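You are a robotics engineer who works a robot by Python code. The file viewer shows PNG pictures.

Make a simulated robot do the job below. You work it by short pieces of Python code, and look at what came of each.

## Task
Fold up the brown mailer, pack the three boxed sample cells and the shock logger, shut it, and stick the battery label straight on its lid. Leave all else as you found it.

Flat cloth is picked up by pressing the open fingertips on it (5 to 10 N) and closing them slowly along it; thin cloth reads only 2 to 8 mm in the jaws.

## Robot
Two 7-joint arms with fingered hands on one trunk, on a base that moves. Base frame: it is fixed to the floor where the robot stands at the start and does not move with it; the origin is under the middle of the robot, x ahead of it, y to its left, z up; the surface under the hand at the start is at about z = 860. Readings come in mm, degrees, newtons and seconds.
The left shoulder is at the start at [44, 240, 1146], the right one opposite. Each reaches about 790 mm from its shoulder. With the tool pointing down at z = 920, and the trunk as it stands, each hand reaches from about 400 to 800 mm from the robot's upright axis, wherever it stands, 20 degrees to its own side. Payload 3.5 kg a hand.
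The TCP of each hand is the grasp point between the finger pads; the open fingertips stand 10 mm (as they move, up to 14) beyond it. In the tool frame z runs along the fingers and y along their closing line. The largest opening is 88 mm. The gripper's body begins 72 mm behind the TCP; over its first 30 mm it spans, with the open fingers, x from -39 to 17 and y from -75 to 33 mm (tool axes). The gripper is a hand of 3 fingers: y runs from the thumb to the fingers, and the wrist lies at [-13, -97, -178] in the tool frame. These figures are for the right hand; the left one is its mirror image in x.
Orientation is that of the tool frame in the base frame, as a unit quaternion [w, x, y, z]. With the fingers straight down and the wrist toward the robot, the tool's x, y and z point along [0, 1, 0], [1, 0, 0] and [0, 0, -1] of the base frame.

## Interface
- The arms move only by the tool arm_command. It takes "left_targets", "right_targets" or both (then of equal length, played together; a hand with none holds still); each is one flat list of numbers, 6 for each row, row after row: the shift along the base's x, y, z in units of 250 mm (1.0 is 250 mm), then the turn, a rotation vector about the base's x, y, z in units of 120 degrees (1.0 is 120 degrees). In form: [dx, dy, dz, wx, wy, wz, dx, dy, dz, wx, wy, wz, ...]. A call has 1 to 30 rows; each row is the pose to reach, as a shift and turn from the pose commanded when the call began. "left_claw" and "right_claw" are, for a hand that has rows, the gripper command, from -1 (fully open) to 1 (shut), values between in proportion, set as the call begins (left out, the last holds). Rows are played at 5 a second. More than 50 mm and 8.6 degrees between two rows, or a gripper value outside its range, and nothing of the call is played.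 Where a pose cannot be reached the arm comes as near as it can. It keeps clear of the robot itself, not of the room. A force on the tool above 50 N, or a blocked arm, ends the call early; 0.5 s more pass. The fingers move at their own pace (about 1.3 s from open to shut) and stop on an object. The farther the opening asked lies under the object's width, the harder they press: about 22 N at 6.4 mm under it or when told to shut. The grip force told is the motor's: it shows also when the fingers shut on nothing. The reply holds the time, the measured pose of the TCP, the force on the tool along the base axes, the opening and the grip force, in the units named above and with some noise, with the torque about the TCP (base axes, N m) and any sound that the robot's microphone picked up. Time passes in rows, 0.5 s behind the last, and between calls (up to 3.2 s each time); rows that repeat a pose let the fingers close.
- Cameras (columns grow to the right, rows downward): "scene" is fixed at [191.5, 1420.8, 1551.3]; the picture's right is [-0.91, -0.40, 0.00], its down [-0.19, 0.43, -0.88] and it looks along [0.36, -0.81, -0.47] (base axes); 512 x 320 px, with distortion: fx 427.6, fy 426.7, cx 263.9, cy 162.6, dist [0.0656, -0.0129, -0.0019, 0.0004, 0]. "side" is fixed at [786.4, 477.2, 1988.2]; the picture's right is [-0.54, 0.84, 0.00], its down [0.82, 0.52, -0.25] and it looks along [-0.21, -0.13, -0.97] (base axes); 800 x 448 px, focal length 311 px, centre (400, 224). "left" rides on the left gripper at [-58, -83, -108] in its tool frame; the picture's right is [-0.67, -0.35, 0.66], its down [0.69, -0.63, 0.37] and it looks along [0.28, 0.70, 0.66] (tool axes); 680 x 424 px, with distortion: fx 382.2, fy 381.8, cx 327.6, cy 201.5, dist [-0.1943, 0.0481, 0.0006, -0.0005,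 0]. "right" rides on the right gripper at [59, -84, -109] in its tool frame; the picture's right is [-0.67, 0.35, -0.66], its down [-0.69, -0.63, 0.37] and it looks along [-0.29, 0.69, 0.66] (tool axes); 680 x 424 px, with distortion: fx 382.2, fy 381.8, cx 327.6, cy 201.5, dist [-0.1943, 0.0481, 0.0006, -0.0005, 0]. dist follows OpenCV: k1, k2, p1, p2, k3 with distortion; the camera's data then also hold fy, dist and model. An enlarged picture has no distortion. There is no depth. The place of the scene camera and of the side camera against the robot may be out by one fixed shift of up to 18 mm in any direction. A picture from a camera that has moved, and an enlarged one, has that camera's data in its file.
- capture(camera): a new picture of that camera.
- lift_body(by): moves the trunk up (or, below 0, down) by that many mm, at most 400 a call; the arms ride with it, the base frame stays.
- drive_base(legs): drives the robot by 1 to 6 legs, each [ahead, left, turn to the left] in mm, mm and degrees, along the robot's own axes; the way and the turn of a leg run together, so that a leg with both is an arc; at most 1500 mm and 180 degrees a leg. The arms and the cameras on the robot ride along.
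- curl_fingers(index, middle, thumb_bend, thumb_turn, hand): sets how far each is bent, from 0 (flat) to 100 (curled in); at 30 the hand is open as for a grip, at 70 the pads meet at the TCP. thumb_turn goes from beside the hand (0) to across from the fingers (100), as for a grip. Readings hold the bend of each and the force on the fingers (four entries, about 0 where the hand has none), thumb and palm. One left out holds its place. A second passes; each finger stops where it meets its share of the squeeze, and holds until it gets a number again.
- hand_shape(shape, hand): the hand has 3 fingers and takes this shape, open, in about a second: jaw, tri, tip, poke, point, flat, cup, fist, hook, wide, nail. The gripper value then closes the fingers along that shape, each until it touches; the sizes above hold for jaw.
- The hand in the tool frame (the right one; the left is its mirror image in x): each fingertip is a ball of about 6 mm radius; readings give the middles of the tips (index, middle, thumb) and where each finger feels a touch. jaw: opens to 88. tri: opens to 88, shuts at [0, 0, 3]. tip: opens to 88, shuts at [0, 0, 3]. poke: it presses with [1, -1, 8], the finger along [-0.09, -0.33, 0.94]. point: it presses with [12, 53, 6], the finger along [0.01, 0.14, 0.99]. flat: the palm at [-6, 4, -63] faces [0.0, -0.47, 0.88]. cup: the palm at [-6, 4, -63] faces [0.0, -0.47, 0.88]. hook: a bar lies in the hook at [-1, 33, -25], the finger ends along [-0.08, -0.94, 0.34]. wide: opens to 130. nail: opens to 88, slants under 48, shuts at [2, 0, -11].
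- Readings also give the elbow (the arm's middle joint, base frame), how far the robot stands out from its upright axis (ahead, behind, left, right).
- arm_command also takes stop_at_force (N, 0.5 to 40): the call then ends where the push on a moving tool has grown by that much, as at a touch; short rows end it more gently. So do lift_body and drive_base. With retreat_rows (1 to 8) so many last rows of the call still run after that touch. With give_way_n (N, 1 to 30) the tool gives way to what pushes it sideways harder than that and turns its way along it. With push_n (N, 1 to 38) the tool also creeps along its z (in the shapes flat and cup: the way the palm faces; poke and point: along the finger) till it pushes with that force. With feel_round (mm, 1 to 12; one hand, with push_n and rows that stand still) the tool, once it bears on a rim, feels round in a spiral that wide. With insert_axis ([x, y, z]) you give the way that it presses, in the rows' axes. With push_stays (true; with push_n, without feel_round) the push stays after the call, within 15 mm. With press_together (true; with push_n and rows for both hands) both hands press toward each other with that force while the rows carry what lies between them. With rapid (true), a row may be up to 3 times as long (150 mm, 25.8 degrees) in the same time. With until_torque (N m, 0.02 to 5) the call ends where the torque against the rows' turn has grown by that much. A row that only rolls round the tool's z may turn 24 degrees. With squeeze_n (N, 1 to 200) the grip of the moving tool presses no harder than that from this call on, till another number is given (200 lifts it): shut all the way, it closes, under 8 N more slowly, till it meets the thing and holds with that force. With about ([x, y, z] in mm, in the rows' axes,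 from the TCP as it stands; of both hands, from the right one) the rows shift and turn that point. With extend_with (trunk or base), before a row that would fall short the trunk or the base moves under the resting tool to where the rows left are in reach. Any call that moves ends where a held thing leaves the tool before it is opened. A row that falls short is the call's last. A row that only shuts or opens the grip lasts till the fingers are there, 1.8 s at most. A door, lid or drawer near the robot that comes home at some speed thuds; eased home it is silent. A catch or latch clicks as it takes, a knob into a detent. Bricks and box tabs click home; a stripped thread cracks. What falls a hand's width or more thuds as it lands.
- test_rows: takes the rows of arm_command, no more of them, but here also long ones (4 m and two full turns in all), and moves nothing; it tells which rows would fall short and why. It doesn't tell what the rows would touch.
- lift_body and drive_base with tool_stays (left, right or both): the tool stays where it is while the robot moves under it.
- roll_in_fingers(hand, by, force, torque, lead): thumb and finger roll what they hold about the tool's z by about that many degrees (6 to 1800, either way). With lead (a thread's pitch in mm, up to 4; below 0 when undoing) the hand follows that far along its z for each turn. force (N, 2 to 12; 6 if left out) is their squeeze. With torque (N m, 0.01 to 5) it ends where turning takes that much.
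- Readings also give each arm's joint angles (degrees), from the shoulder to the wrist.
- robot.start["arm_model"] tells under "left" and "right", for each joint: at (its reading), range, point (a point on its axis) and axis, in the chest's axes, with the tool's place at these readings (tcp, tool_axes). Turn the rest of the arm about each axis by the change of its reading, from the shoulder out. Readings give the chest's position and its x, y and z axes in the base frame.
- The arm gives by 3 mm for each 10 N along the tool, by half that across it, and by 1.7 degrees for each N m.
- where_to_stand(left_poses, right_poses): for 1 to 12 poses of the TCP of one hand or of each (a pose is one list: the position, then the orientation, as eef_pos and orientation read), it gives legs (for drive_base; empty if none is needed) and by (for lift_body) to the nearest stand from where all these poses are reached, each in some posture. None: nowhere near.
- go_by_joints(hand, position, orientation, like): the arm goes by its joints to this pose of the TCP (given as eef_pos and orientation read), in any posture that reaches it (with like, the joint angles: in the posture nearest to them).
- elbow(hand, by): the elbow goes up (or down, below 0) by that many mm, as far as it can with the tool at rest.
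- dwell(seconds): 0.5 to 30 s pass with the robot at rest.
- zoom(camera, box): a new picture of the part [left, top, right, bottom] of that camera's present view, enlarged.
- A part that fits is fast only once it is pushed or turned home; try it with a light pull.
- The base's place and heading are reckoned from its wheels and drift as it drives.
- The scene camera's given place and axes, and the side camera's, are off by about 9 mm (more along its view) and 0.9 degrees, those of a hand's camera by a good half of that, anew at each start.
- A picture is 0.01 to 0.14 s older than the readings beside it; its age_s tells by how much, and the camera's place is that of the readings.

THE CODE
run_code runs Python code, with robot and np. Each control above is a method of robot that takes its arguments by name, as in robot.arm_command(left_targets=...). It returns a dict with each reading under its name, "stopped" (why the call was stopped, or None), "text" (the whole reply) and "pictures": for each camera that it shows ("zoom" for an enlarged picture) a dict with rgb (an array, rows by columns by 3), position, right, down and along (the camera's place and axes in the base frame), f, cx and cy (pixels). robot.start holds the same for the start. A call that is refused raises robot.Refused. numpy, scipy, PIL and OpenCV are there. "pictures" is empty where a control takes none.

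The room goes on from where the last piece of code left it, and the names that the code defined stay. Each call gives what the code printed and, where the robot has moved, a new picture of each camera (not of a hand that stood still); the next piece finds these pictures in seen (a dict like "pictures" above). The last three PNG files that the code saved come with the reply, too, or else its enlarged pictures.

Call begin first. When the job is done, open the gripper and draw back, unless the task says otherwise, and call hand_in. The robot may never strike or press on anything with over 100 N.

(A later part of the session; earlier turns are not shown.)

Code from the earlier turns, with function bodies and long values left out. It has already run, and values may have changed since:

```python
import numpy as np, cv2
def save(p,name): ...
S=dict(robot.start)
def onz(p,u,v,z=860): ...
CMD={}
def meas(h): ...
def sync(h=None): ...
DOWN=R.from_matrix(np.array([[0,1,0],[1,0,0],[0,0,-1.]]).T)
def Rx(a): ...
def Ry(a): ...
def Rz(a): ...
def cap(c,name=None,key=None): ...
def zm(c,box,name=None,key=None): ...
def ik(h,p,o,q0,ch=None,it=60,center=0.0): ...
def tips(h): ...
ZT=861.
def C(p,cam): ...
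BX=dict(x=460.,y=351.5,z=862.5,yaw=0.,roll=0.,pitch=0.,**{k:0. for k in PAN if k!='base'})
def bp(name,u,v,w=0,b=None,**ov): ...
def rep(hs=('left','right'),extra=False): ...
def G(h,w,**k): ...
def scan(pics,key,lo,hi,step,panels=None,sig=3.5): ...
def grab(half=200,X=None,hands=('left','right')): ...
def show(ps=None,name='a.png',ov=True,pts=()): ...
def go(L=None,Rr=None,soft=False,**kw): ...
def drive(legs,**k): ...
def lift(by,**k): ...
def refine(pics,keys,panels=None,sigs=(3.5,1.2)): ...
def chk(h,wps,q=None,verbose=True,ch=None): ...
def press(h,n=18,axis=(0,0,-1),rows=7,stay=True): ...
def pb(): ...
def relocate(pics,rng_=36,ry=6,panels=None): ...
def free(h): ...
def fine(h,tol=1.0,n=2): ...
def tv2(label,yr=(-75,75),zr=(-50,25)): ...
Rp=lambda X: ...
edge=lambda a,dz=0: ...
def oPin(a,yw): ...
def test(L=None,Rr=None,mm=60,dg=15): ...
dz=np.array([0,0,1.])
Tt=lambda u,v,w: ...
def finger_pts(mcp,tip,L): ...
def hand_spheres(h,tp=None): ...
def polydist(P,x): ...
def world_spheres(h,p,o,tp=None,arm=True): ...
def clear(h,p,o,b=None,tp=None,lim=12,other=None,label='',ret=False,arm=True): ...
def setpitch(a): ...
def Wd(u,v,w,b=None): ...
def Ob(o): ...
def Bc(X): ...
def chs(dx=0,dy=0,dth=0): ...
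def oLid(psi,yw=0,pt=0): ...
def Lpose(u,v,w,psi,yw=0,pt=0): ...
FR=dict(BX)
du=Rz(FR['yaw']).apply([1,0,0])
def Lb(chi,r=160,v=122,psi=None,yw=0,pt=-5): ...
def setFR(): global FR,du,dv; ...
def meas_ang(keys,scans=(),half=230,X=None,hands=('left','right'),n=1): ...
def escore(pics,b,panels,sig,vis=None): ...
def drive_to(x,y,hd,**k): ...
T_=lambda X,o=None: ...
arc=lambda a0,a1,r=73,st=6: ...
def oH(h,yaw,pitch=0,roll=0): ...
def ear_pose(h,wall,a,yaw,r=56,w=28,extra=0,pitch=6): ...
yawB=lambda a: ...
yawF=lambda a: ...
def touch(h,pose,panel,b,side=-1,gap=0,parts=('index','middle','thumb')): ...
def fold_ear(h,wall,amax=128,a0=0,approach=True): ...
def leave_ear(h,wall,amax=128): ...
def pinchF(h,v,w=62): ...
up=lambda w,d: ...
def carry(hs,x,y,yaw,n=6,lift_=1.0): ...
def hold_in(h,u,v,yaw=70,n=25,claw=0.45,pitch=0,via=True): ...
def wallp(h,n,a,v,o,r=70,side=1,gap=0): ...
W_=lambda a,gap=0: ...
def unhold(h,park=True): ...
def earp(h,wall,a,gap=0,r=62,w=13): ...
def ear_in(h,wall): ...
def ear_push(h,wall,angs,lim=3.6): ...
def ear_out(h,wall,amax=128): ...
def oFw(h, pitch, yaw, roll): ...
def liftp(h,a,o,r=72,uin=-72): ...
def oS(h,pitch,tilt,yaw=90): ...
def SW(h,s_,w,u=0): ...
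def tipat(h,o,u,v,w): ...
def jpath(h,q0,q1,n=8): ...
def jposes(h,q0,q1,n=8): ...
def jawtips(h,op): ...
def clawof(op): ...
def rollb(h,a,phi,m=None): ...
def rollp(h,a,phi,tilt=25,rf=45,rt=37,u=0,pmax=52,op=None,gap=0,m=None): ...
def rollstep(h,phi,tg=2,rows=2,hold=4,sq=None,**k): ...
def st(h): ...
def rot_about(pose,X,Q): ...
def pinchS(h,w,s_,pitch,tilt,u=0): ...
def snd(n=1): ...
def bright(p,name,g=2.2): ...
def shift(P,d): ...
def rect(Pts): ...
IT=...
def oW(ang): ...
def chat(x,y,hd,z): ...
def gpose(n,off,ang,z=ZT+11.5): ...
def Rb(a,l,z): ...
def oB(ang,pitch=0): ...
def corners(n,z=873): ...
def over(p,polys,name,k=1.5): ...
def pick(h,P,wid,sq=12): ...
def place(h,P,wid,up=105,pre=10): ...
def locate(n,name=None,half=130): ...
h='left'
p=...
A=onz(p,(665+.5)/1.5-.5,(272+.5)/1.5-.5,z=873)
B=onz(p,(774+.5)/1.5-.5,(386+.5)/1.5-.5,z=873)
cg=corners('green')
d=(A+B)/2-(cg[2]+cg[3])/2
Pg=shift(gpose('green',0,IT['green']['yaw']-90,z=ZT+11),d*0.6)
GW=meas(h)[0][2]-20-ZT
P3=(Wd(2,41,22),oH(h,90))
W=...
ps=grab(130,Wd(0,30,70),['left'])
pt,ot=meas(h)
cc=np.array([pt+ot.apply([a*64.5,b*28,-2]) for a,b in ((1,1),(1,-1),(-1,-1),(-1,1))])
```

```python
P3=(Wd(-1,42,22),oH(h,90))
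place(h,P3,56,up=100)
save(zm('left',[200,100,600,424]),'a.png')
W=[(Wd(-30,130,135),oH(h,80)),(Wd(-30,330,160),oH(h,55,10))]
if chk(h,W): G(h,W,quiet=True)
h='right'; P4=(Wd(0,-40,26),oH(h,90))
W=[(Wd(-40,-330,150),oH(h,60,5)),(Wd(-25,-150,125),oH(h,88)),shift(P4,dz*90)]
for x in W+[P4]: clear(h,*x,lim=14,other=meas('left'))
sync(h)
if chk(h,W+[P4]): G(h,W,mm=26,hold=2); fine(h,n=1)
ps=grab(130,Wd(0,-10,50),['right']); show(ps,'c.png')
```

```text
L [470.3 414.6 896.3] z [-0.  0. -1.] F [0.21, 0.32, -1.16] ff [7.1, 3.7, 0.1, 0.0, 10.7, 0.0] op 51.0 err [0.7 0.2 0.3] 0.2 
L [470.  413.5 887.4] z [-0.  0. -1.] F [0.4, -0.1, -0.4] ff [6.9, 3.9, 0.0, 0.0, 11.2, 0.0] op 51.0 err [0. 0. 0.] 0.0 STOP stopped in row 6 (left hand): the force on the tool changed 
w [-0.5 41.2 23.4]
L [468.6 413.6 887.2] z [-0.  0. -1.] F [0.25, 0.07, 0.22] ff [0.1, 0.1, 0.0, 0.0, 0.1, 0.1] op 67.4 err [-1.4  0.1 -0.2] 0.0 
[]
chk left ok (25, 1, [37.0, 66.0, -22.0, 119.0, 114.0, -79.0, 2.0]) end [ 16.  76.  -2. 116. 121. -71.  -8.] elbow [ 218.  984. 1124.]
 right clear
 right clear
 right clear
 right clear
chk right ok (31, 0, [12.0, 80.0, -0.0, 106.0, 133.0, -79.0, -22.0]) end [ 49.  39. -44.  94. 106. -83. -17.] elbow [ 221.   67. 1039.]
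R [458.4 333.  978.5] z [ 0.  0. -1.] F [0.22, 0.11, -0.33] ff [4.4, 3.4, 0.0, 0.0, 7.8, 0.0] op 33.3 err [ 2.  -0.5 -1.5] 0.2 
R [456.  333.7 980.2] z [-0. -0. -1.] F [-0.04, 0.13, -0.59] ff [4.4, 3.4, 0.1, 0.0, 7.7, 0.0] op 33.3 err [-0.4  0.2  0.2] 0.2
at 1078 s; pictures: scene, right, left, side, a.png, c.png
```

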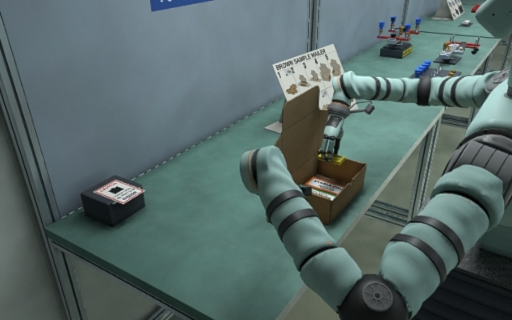

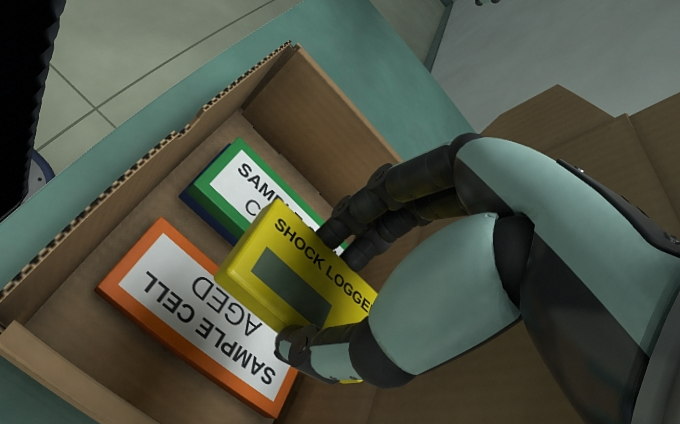

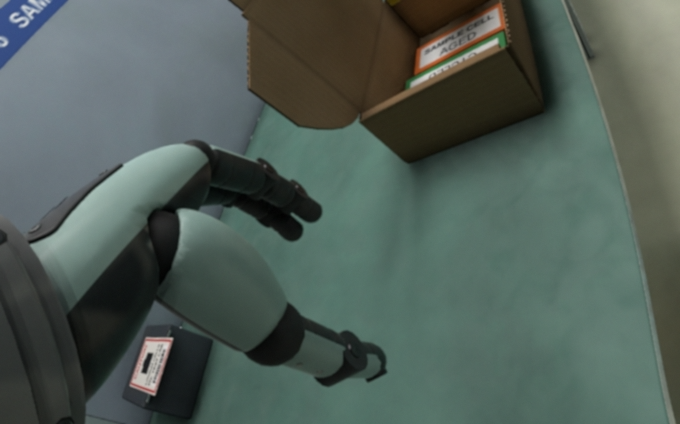

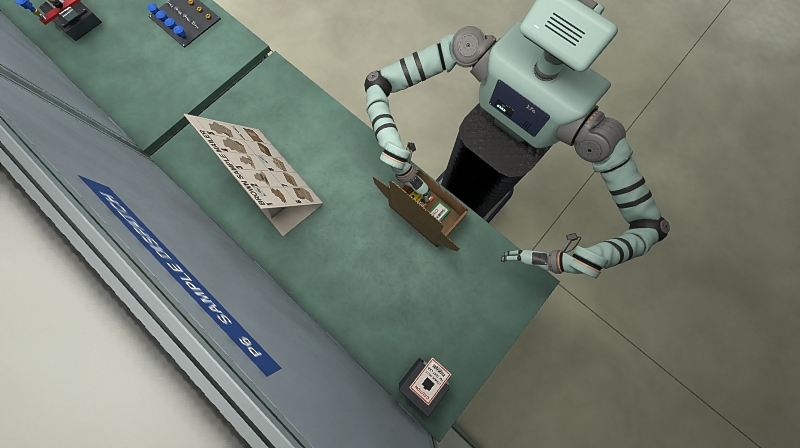

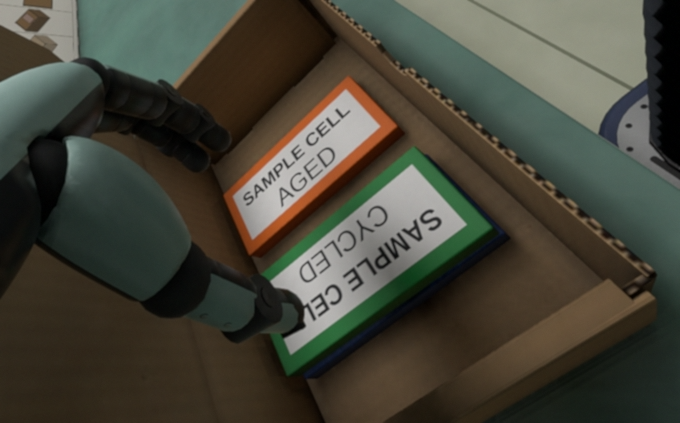

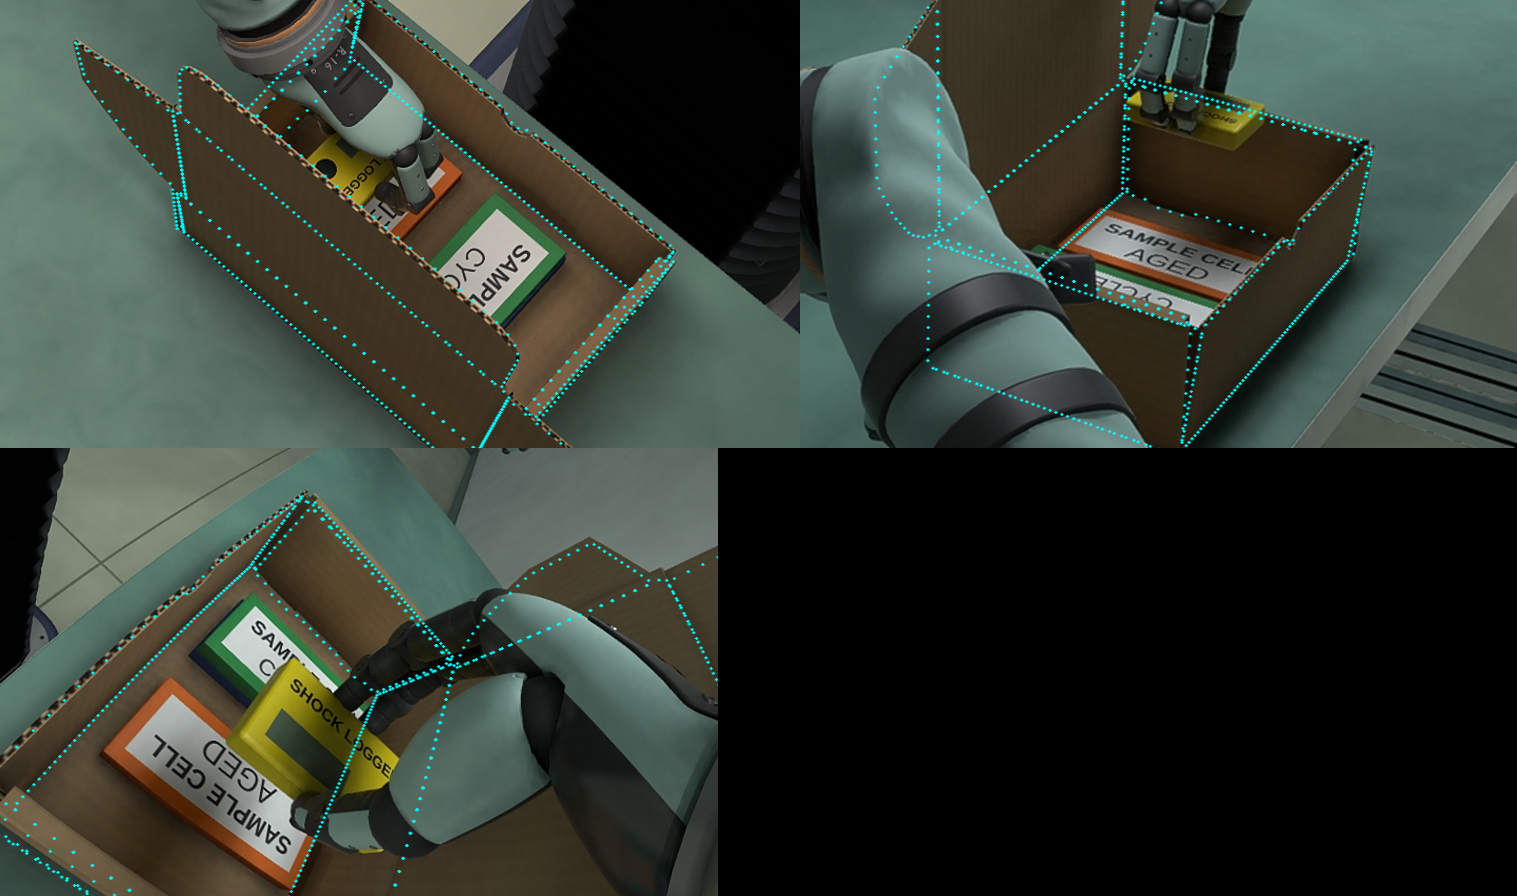

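```python
place(h,(Wd(0,-39,25.5),oH(h,90)),38,up=100)
save(cap('right'),'a.png')
W=[(Wd(-30,-130,135),oH(h,80)),(Wd(-40,-270,160),oH(h,55,10))]
if chk(h,W): G(h,W,quiet=True)
ps=meas_ang(['x','y','yaw','F','B','Lid','T','DL','DR'],half=200,X=Wd(0,0,100)); setFR(); show(ps,'c.png')
```

```text
R [455.7 334.4 901.3] z [-0. -0. -1.] F [0.02, 0.0, -0.27] ff [4.5, 3.3, 0.1, 0.0, 7.8, 0.0] op 33.5 err [-0.8 -0.   1.8] 0.2 
R [456.9 334.  890.8] z [-0.  0. -1.] F [-0.1, -0.4, 0.3] ff [4.7, 3.4, 0.0, 0.0, 8.0, 0.0] op 33.5 err [0. 0. 0.] 0.0 STOP stopped in row 7 (right hand): the force on the tool changed
w [  0.4 -39.4  26.8]
R [456.8 334.  890.8] z [-0. -0. -1.] F [-0.22, 0.11, 0.12] ff [0.1, 0.0, 0.0, 0.0, 0.1, 0.0] op 47.3 err [-0.1  0.   0. ] 0.2 
[]
chk right ok (25, 1, [37.0, 79.0, -27.0, 119.0, 122.0, -67.0, -10.0]) end [ 12.  90.  -7. 118. 128. -55. -18.] elbow [  20.  -62. 1186.]
{'x': 462.7, 'y': 372.8, 'z': 862.5, 'yaw': -10.2, 'F': 85.2, 'B': 88.4, 'Lid': 0.3, 'T': 3.0, 'FL': 90.0, 'FR': 90.0, 'BL': 90.0, 'BR': 90.0, 'DL': 5.8, 'SL': 90.0, 'SR': 90.0, 'ML': 90.0, 'MR': 90.0, 'IL': 90.0, 'IR': 90.0}
at 1090 s; pictures: scene, right, side, a.png, c.png
```

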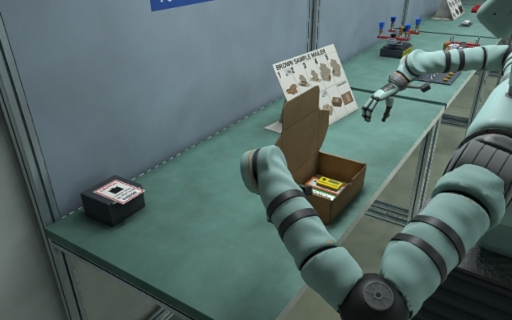

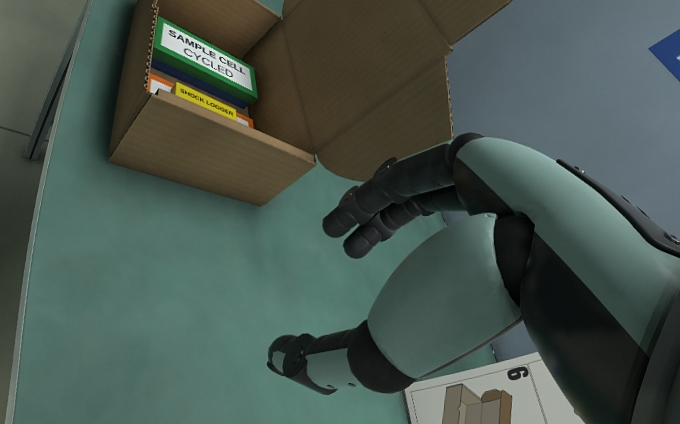

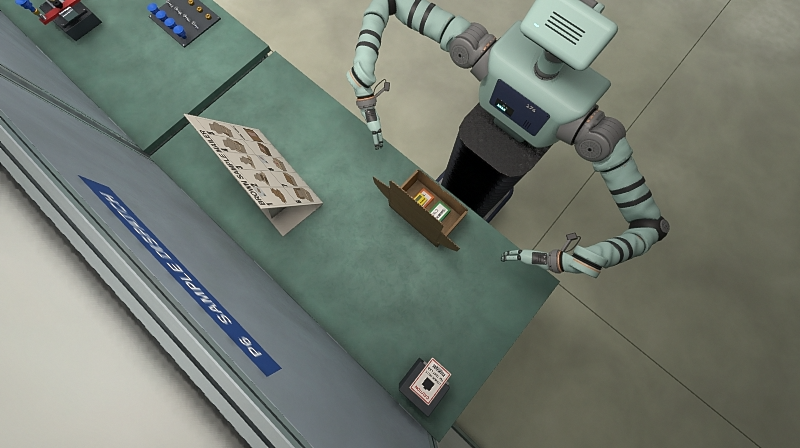

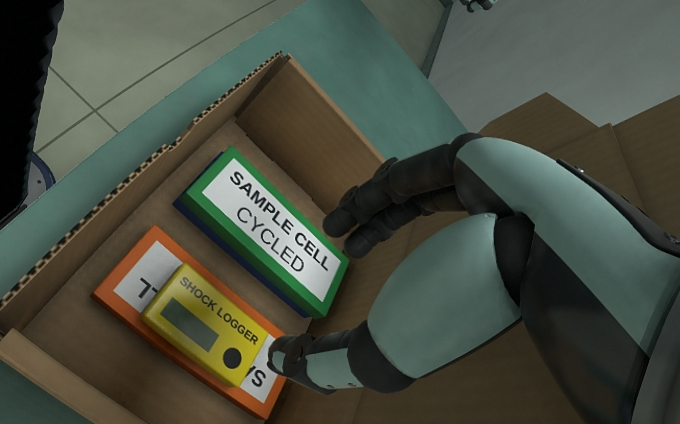

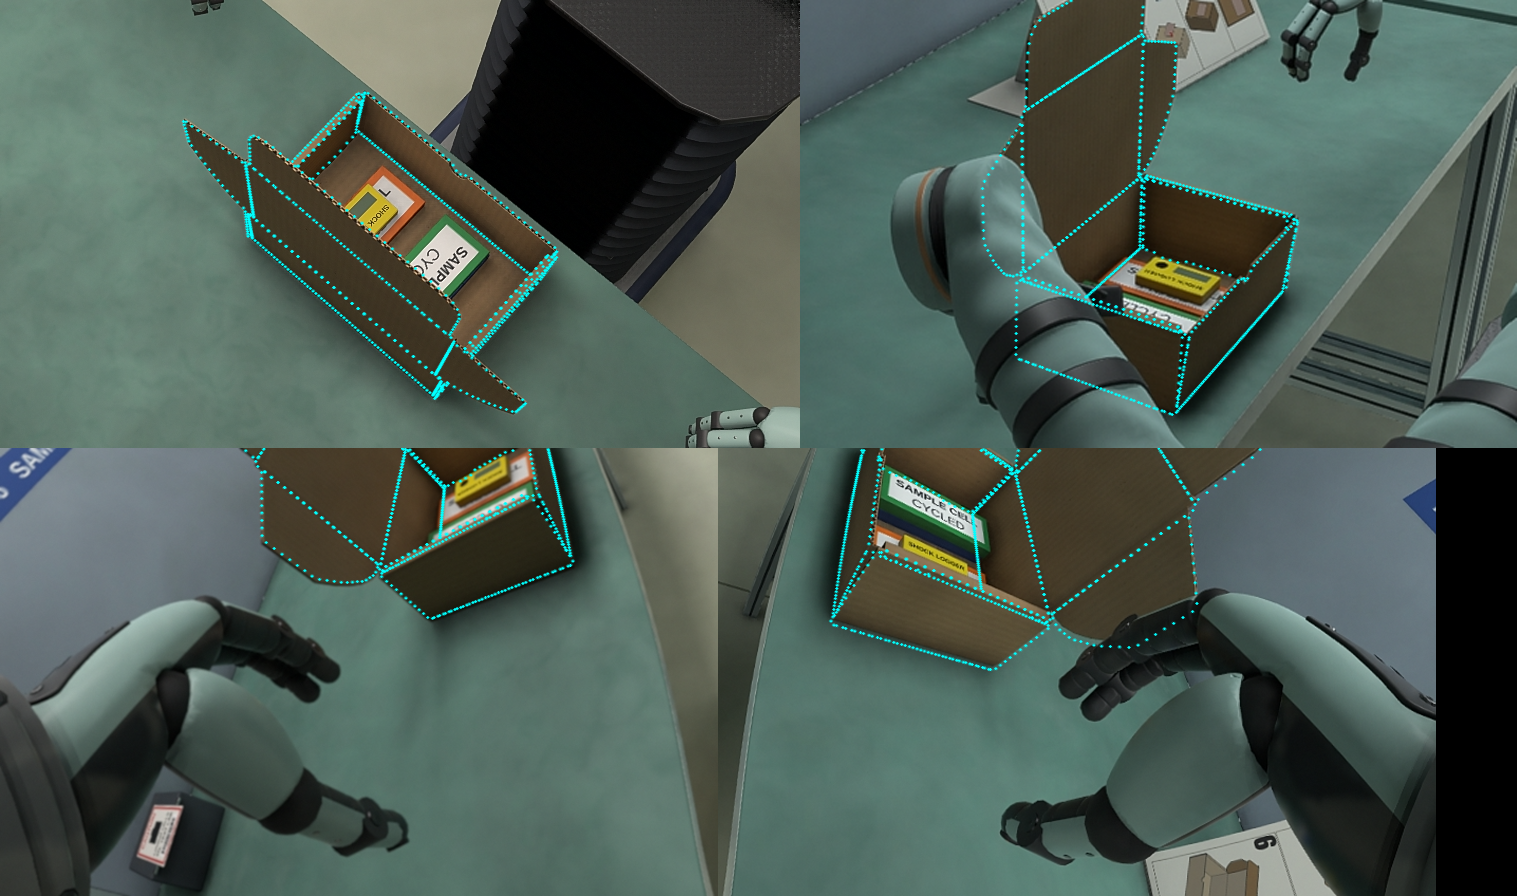

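```python
PT={'right':np.array([[11.7,51.2,-0.4],[-7.4,-5.9,-47.9],[15.0,25.8,-23.6]])}; PT['left']=PT['right']*[-1,1,1]
def oP(h,pitch,side=0):
    # closing line in the u-w plane, pitched forward; side = lean of the hand outward about the closing line
    s=1 if h=='left' else -1
    return Ob(Ry(-pitch)*Rx(-s*side)*DOWN)
def tuckp(h,T,v,r=56,side=20,L=None,pitch=None):
    b={'T':T}
    if L is not None: b['Lid']=L
    o=oP(h,np.interp(T,[0,100],[8,88]) if pitch is None else pitch,side)
    return (bp('T',307.5+r,v,0,**b)-o.apply([0,0,3]),o)
def flapp(h,D,L=None,a=90,r=58,gap=0,yaw=None,pitch=None):
    s=1 if h=='left' else -1; n='D'+h[0].upper(); b={n:D}
    if L is not None: b['Lid']=L
    o=oFw(h,10 if pitch is None else pitch,np.interp(D,[0,40,95],[92,85,62]) if yaw is None else yaw,-90)
    X=bp(n,157.5+a,s*(107.5+r),-7.5-gap,**b)
    return (X-o.apply(PT[h][0]),o)
print(oP('right',0,20).as_matrix().round(2)); print(Rz(-FR['yaw']).apply(flapp('left',0)[1].as_matrix().T).round(2))
KP={'right':[tuckp('right',0,-35),tuckp('right',50,-35),tuckp('right',98,-35),flapp('right',0),flapp('right',95),flapp('right',95,L=48),(Wd(-20,-90,6),oH('right',5))],
    'left':[flapp('left',0),flapp('left',95,L=48),(Wd(-20,90,6),oH('left',5))]}
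res=[]
for dist in (430,480,530,580):
    for z in (1120,1196,1260):
        X=Wd(-dist,0,0); ch=chat(X[0],X[1],FR['yaw'],z); ms=[]
        for hh in KP:
            q=[50,40,-40,90,100,-70,-20]
            for P in KP[hh]:
                best=-999
                for q0 in (q,[30,40,-30,90,60,-60,20],[10,30,-40,90,20,60,-40]):
                    q1,e,mg,pts=ik(hh,*P,q0,ch,center=0.5,it=45); m=mg if e<2 else -e
                    if m>best: best=m;qb=q1
                q=qb; ms.append(round(best))
        res.append((min(ms),dist,z,ms))
res.sort(reverse=True)
for r in res[:8]: print(r)
```

```text
[[ 0.17  0.98  0.06]
 [ 0.92 -0.18  0.34]
 [ 0.34 -0.   -0.94]]
[[ 0.01  0.17 -0.98]
 [ 1.   -0.03 -0.  ]
 [-0.03 -0.98 -0.17]]
(37, 580, 1260, [54, 40, 37, 51, 39, 40, 43, 51, 39, 42])
(31, 580, 1196, [56, 38, 33, 50, 32, 31, 50, 50, 31, 49])
(30, 530, 1260, [53, 30, 37, 56, 30, 34, 48, 56, 34, 44])
(21, 580, 1120, [57, 37, 36, 47, 25, 21, 47, 47, 21, 48])
(21, 530, 1196, [55, 26, 30, 46, 21, 22, 41, 47, 23, 42])
(19, 480, 1260, [40, 19, 37, 51, 21, 27, 38, 51, 27, 39])
(12, 530, 1120, [62, 26, 31, 50, 14, 12, 35, 50, 12, 36])
(12, 480, 1196, [42, 16, 27, 45, 12, 15, 31, 44, 15, 31])
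at 1090 s; pictures: none, as the robot has not moved
```

```python
X=Wd(-555,0,0); drive_to(X[0],X[1],FR['yaw']); lift(1250-S['chest position'][2])
h='right'
P0=tuckp(h,BX['T'],-35); 
W=[(Wd(-90,-170,300),oH(h,25,15)),shift(P0,dz*75-du*50),shift(P0,dz*55)]
arc=[tuckp(h,T,-35) for T in (20,40,60,80,98)]
for x in W: clear(h,*x,lim=20,tp=jawtips(h,30))
for T in (3,40,70,98): clear(h,*tuckp(h,T,-35),b={'T':T},tp=jawtips(h,3),lim=12,label=str(T))
print(chk(h,W+[P0]+arc))
if test(Rr=W+[P0]+arc):
    G(h,W,rc=clawof(30),hold=2); fine(h,n=1)
ps=meas_ang(['B','Lid','T'],half=150,X=Wd(60,-30,260)); show(ps,'c.png',pts=list(tips(h)))
```

```text
base [-84.4, 471.8, -9.8] None
chest [-97.8, 476.8, 1250.8] None
 right clear
 right clear
 right clear
3 right index2/T:-1 middle2/T:0 thumb2/T:0 index1/T:7 middle1/T:10
40 right middle2/T:0 index2/T:0 thumb2/T:0 index1/T:8 thumb1/T:11 middle1/T:11
70 right middle2/T:-1 index2/T:0 thumb2/T:0 index1/T:9 thumb1/T:10 middle1/T:12
98 right middle2/T:-1 index2/T:0 thumb2/T:0 thumb1/T:8 index1/T:10
chk right ok (16, 0, [55.0, 71.0, -34.0, 128.0, 81.0, -79.0, 67.0]) end [ 37.  25. -51.  86. -85. -55. 147.] elbow [  76.  114. 1030.]
True
17 rows: every row is in reach
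R [ 530.8  325.  1208.5] z [ 0.23  0.31 -0.92] F [0.3, -0.17, 0.17] ff [0.0, 0.0, 0.1, 0.1, 0.0, 0.0] op 31.5 err [-3.8  1.6  0.8] 0.1 
R [ 535.6  323.5 1208. ] z [ 0.23  0.31 -0.92] F [0.15, 0.16, -0.27] ff [0.1, 0.0, 0.1, 0.1, 0.1, 0.0] op 31.5 err [1.  0.1 0.3] 0.4 
{'x': 462.7, 'y': 372.8, 'z': 862.5, 'yaw': -10.2, 'F': 85.2, 'B': 88.4, 'Lid': 1.3, 'T': -0.1, 'FL': 90.0, 'FR': 90.0, 'BL': 90.0, 'BR': 90.0, 'DL': 5.8, 'SL': 90.0, 'SR': 90.0, 'ML': 90.0, 'MR': 90.0, 'IL': 90.0, 'IR': 90.0}
at 1098 s; pictures: scene, right, left, side, c.png
```

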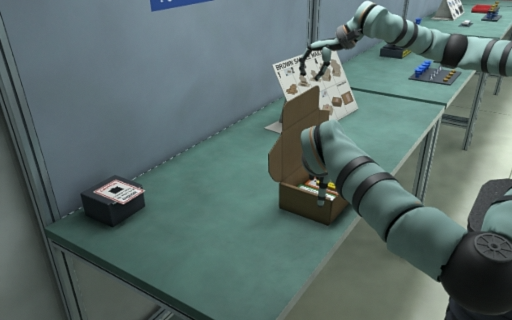

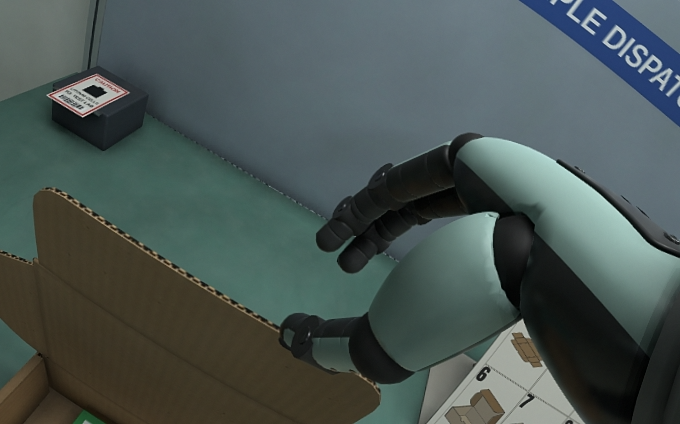

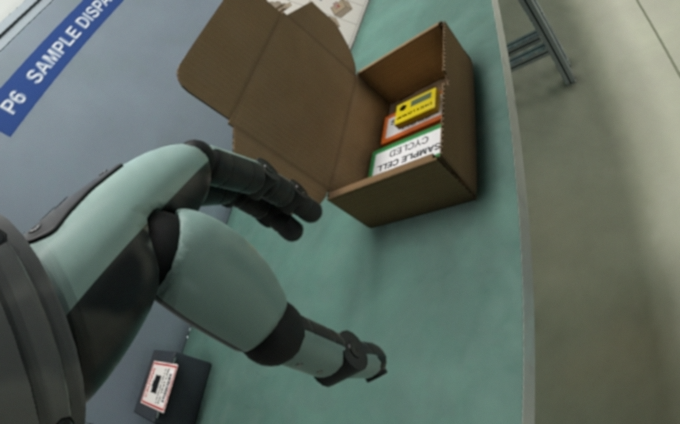

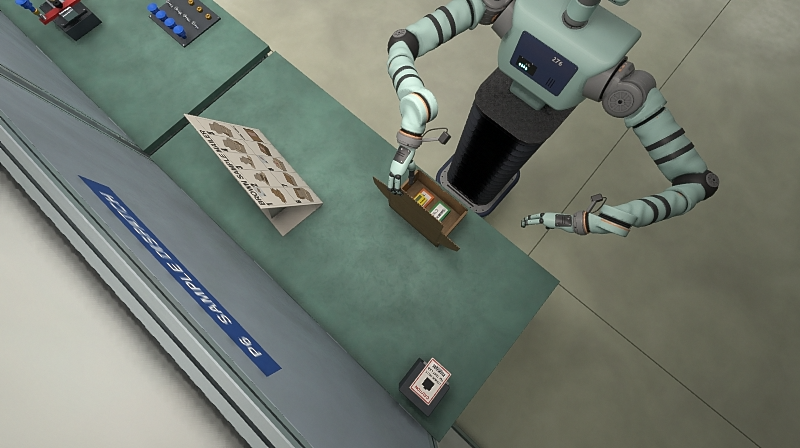

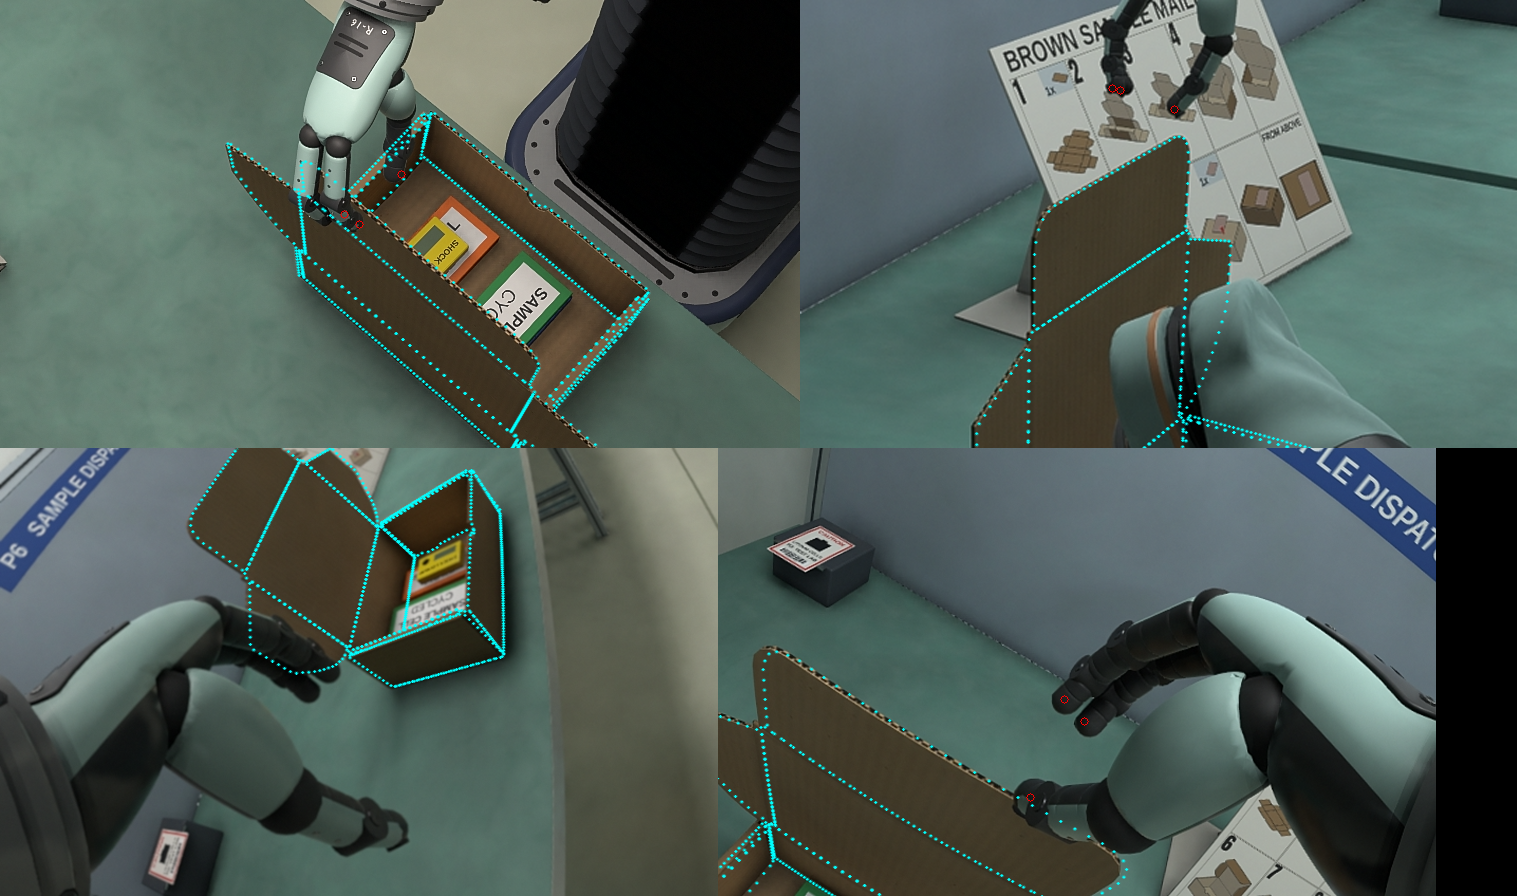

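```python
P0=tuckp(h,1.5,-35); sync(h)
G(h,[P0],mm=10,hold=2); fine(h,n=1)
G(h,(None,None),hold=7,rc=1,squeeze_n=14)
assert S[h+'_opening']<6
for T0,T1 in ((2,15),(15,30),(30,45)):
    r=G(h,[tuckp(h,T,-35) for T in np.linspace(T0,T1,4)[1:]],mm=6,dg=5,hold=3,soft=True)
    if r['stopped'] or np.linalg.norm(r[h+'_mean force'])>11: break
BX['T']=T1
ps=meas_ang(['B','Lid','T'],half=150,X=Wd(60,-10,200)); show(ps,'c.png')
```

```text
R [ 536.2  322.4 1153.5] z [ 0.2   0.31 -0.93] F [0.18, 0.0, -0.18] ff [0.0, 0.1, 0.0, 0.0, 0.0, 0.0] op 31.5 err [ 3.6 -1.3  0.8] 0.4 
R [ 533.   324.6 1151.9] z [ 0.21  0.31 -0.93] F [-0.17, -0.12, -0.05] ff [0.1, 0.0, 0.0, 0.1, 0.0, 0.0] op 31.5 err [ 0.4  0.9 -0.8] 0.3 
R [ 533.3  324.6 1151.6] z [ 0.21  0.31 -0.93] F [0.09, -0.33, -0.09] ff [8.5, 4.1, 0.0, 0.0, 12.5, 0.0] op 0.0 err [ 0.7  0.9 -1.1] 0.3 
R [ 518.4  325.4 1151.5] z [ 0.38  0.28 -0.88] F [-0.14, -0.22, 2.36] ff [10.5, 5.2, 0.0, 0.1, 15.4, 0.1] op 0.0 err [-0.8 -0.7  0.7] 0.3 
R [ 504.3  327.1 1148.4] z [ 0.55  0.25 -0.79] F [-0.51, 0.26, 7.88] ff [10.0, 5.9, 0.1, 0.0, 15.0, 0.0] op 0.6 err [-1.1 -1.5  3.4] 0.2 
R [ 489.6  330.9 1142.2] z [ 0.71  0.23 -0.67] F [-2.67, 1.24, 15.24] ff [12.7, 7.8, 0.0, 0.0, 16.5, 0.0] op 2.1 err [-3.9  0.2  6.4] 0.4 
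{'x': 462.7, 'y': 372.8, 'z': 862.5, 'yaw': -10.2, 'F': 85.2, 'B': 91.4, 'Lid': 5.4, 'T': 56.6, 'FL': 90.0, 'FR': 90.0, 'BL': 90.0, 'BR': 90.0, 'DL': 5.8, 'SL': 90.0, 'SR': 90.0, 'ML': 90.0, 'MR': 90.0, 'IL': 90.0, 'IR': 90.0}
at 1108 s; pictures: scene, right, side, c.png
```

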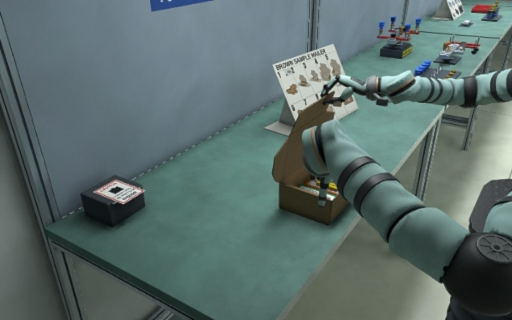

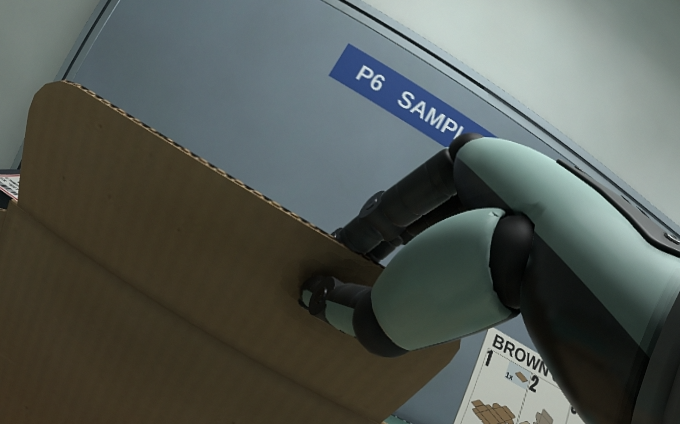

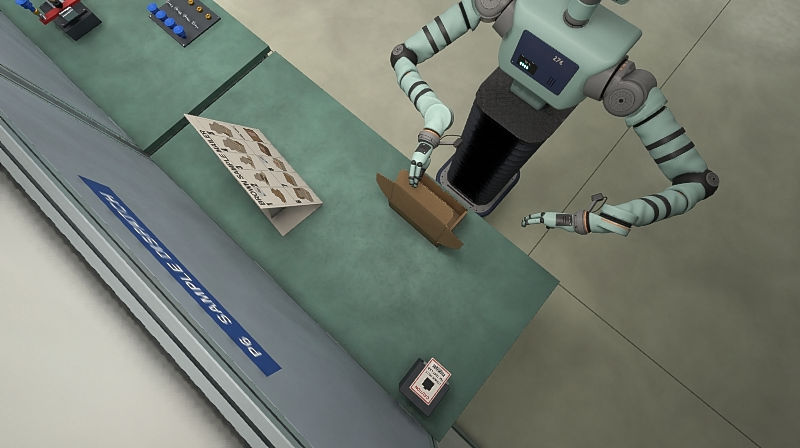

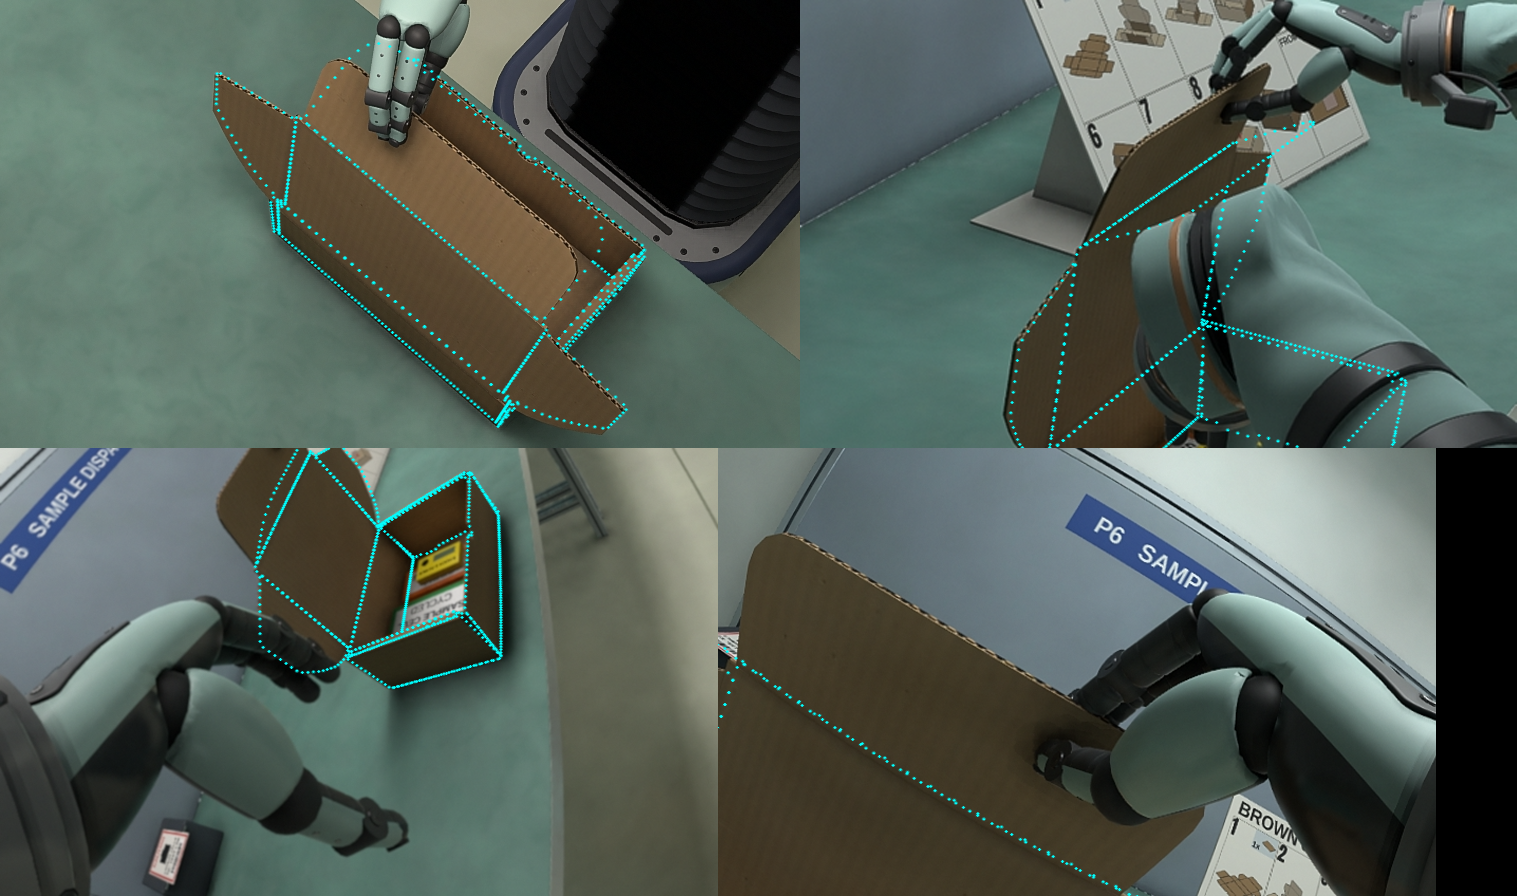

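```python
print('T',scan(ps,'T',5,40,1.5))
for T in (50,55,60):
    r=G(h,[tuckp(h,T,-35,pitch=np.interp(T,[45,100],[42,88]))],mm=3,dg=3,hold=3,soft=True)
    if r['stopped'] or np.linalg.norm(r[h+'_mean force'])>18: break
ps=grab(150,Wd(60,-10,200)); scan(ps,'Lid',-6,14,1,panels=['Lid','DL','DR']); scan(ps,'T',10,65,1.5); pb(); show(ps,'c.png'); print(Bc(tips(h)))
```

```text
T 17.0
R [ 460.8  336.  1130.3] z [ 0.73  0.23 -0.64] F [-3.38, -0.14, 12.03] ff [11.2, 6.8, 0.0, 0.1, 13.0, 0.1] op 0.9 err [-2.8 -0.1  4.8] 0.7 
R [ 457.4  335.6 1123.8] z [ 0.78  0.22 -0.59] F [-3.37, 0.95, 9.59] ff [10.5, 7.6, 0.0, 0.1, 12.6, 0.0] op 0.4 err [-3.6 -0.9  2.6] 0.7 
R [ 456.4  337.8 1117.5] z [ 0.82  0.2  -0.54] F [-2.45, 0.89, 7.49] ff [10.8, 7.0, 0.0, 0.0, 12.6, 0.0] op 0.1 err [-2.4  0.9  0.9] 0.4 
{'x': 462.7, 'y': 372.8, 'z': 862.5, 'yaw': -10.2, 'F': 85.2, 'B': 91.4, 'Lid': 8.0, 'T': 55.0, 'FL': 90.0, 'FR': 90.0, 'BL': 90.0, 'BR': 90.0, 'DL': 5.8, 'SL': 90.0, 'SR': 90.0, 'ML': 90.0, 'MR': 90.0, 'IL': 90.0, 'IR': 90.0}
[[  0.5 -28.1 254.5]
 [  6.8 -43.3 252.3]
 [ -3.6 -34.9 245.3]]
at 1113 s; pictures: scene, right, side, c.png
```

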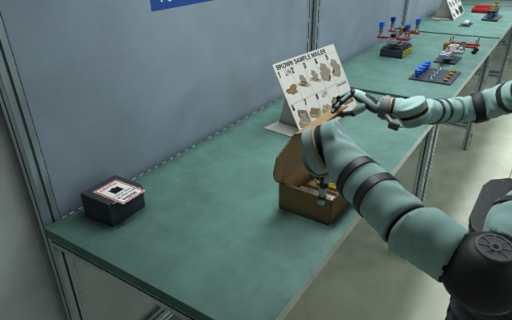

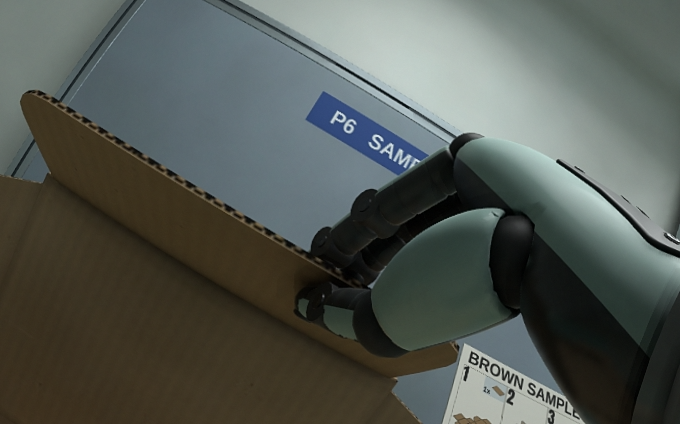

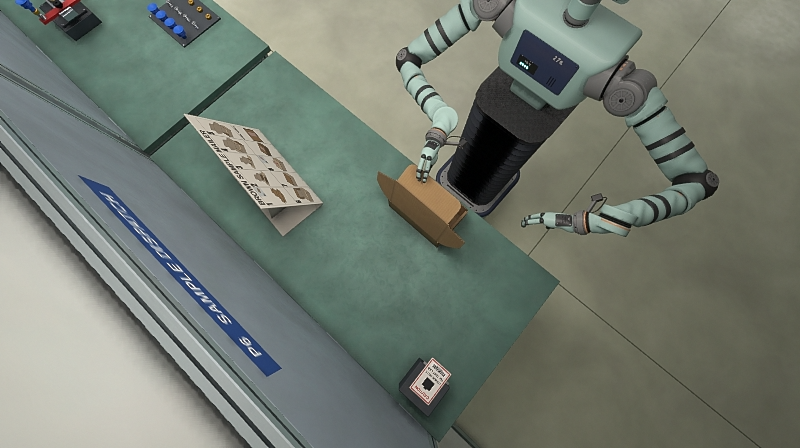

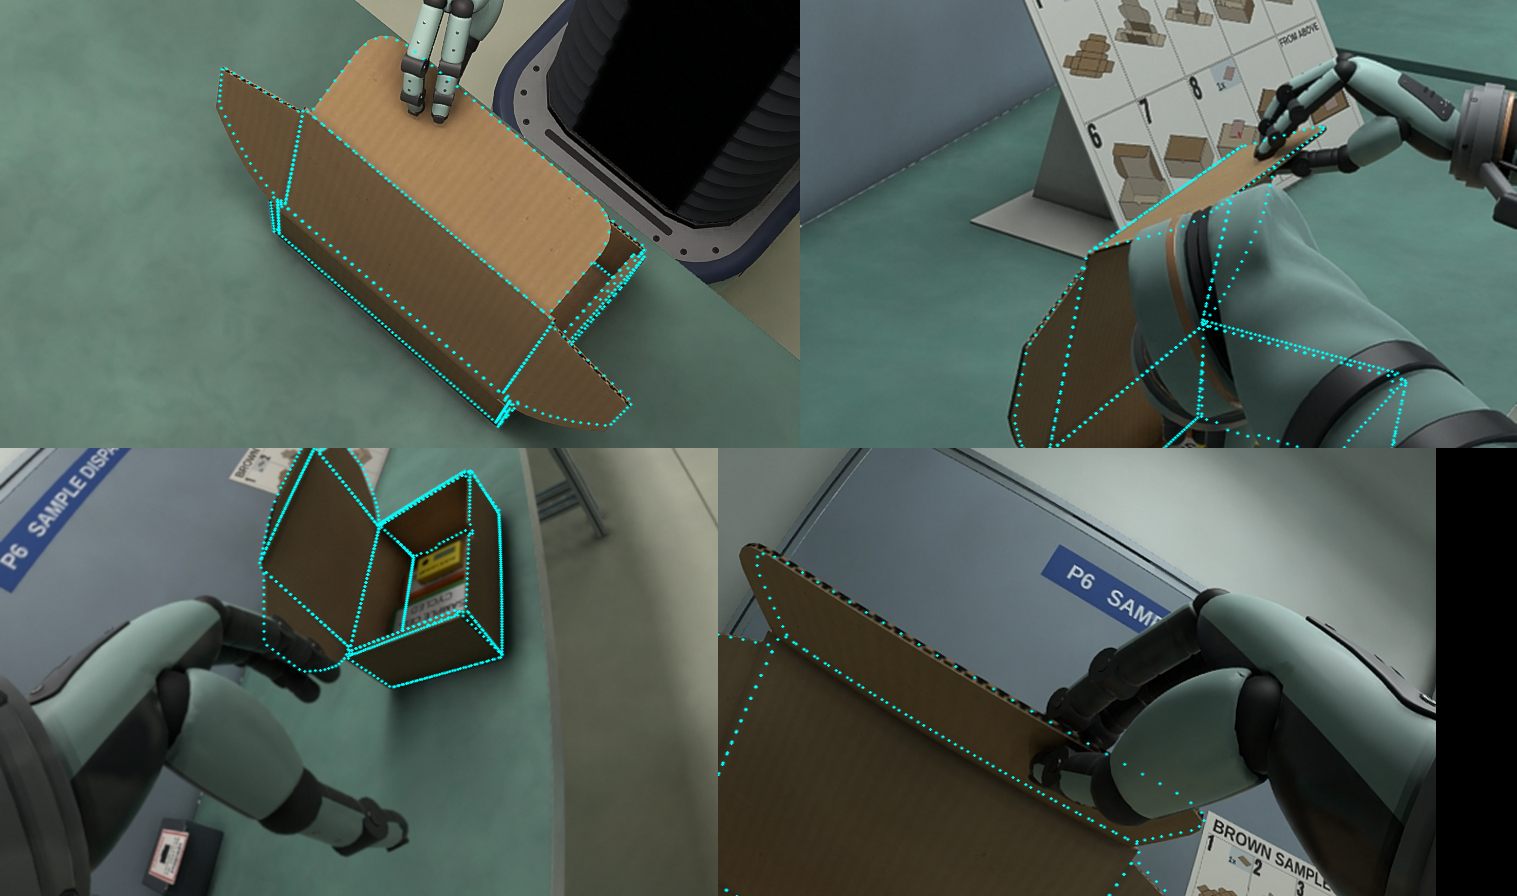

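```python
BX.update(B=91,Lid=8)
for T,L in ((64,7),(74,6),(84,5),(92,4)):
    r=G(h,[tuckp(h,T,-35,r=54,L=L,pitch=np.interp(T,[55,100],[57,92]))],mm=4,dg=3,hold=3,soft=True)
    if r['stopped'] or np.linalg.norm(r[h+'_mean force'])>12: break
ps=grab(150,Wd(60,-10,200)); scan(ps,'Lid',-6,14,1,panels=['Lid','DL','DR']); scan(ps,'T',70,110,1.5); pb(); show(ps,'c.png'); print(Bc(tips(h)))
```

```text
R [ 455.5  337.2 1111.7] z [ 0.89  0.19 -0.41] F [-2.11, -0.35, 5.54] ff [11.0, 6.8, 0.1, 0.0, 13.2, 0.0] op 0.1 err [-0.7 -0.2  1.2] 0.4 
R [ 457.6  336.5 1101.8] z [ 0.94  0.18 -0.29] F [-1.51, 0.4, 5.24] ff [8.8, 8.3, 0.0, 0.0, 12.5, 0.1] op 0.1 err [ 1.  -0.8 -0.4] 0.3 
R [ 458.3  337.1 1093.8] z [ 0.97  0.18 -0.17] F [-1.27, -0.15, 5.04] ff [9.1, 7.4, 0.0, 0.1, 11.8, 0.0] op 0.1 err [-0.1  0.1  0.1] 0.4 
R [ 460.3  335.4 1086.6] z [ 0.98  0.17 -0.06] F [-1.99, -0.65, 3.86] ff [8.4, 7.8, 0.0, 0.1, 11.5, 0.0] op 0.1 err [-1.1 -1.1 -0.4] 0.4 
{'x': 462.7, 'y': 372.8, 'z': 862.5, 'yaw': -10.2, 'F': 85.2, 'B': 91.0, 'Lid': 4.0, 'T': 91.0, 'FL': 90.0, 'FR': 90.0, 'BL': 90.0, 'BR': 90.0, 'DL': 5.8, 'SL': 90.0, 'SR': 90.0, 'ML': 90.0, 'MR': 90.0, 'IL': 90.0, 'IR': 90.0}
[[  5.5 -32.1 224.2]
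 [ 10.3 -43.9 225.9]
 [  5.2 -36.9 214.9]]
at 1119 s; pictures: scene, right, side, c.png
```

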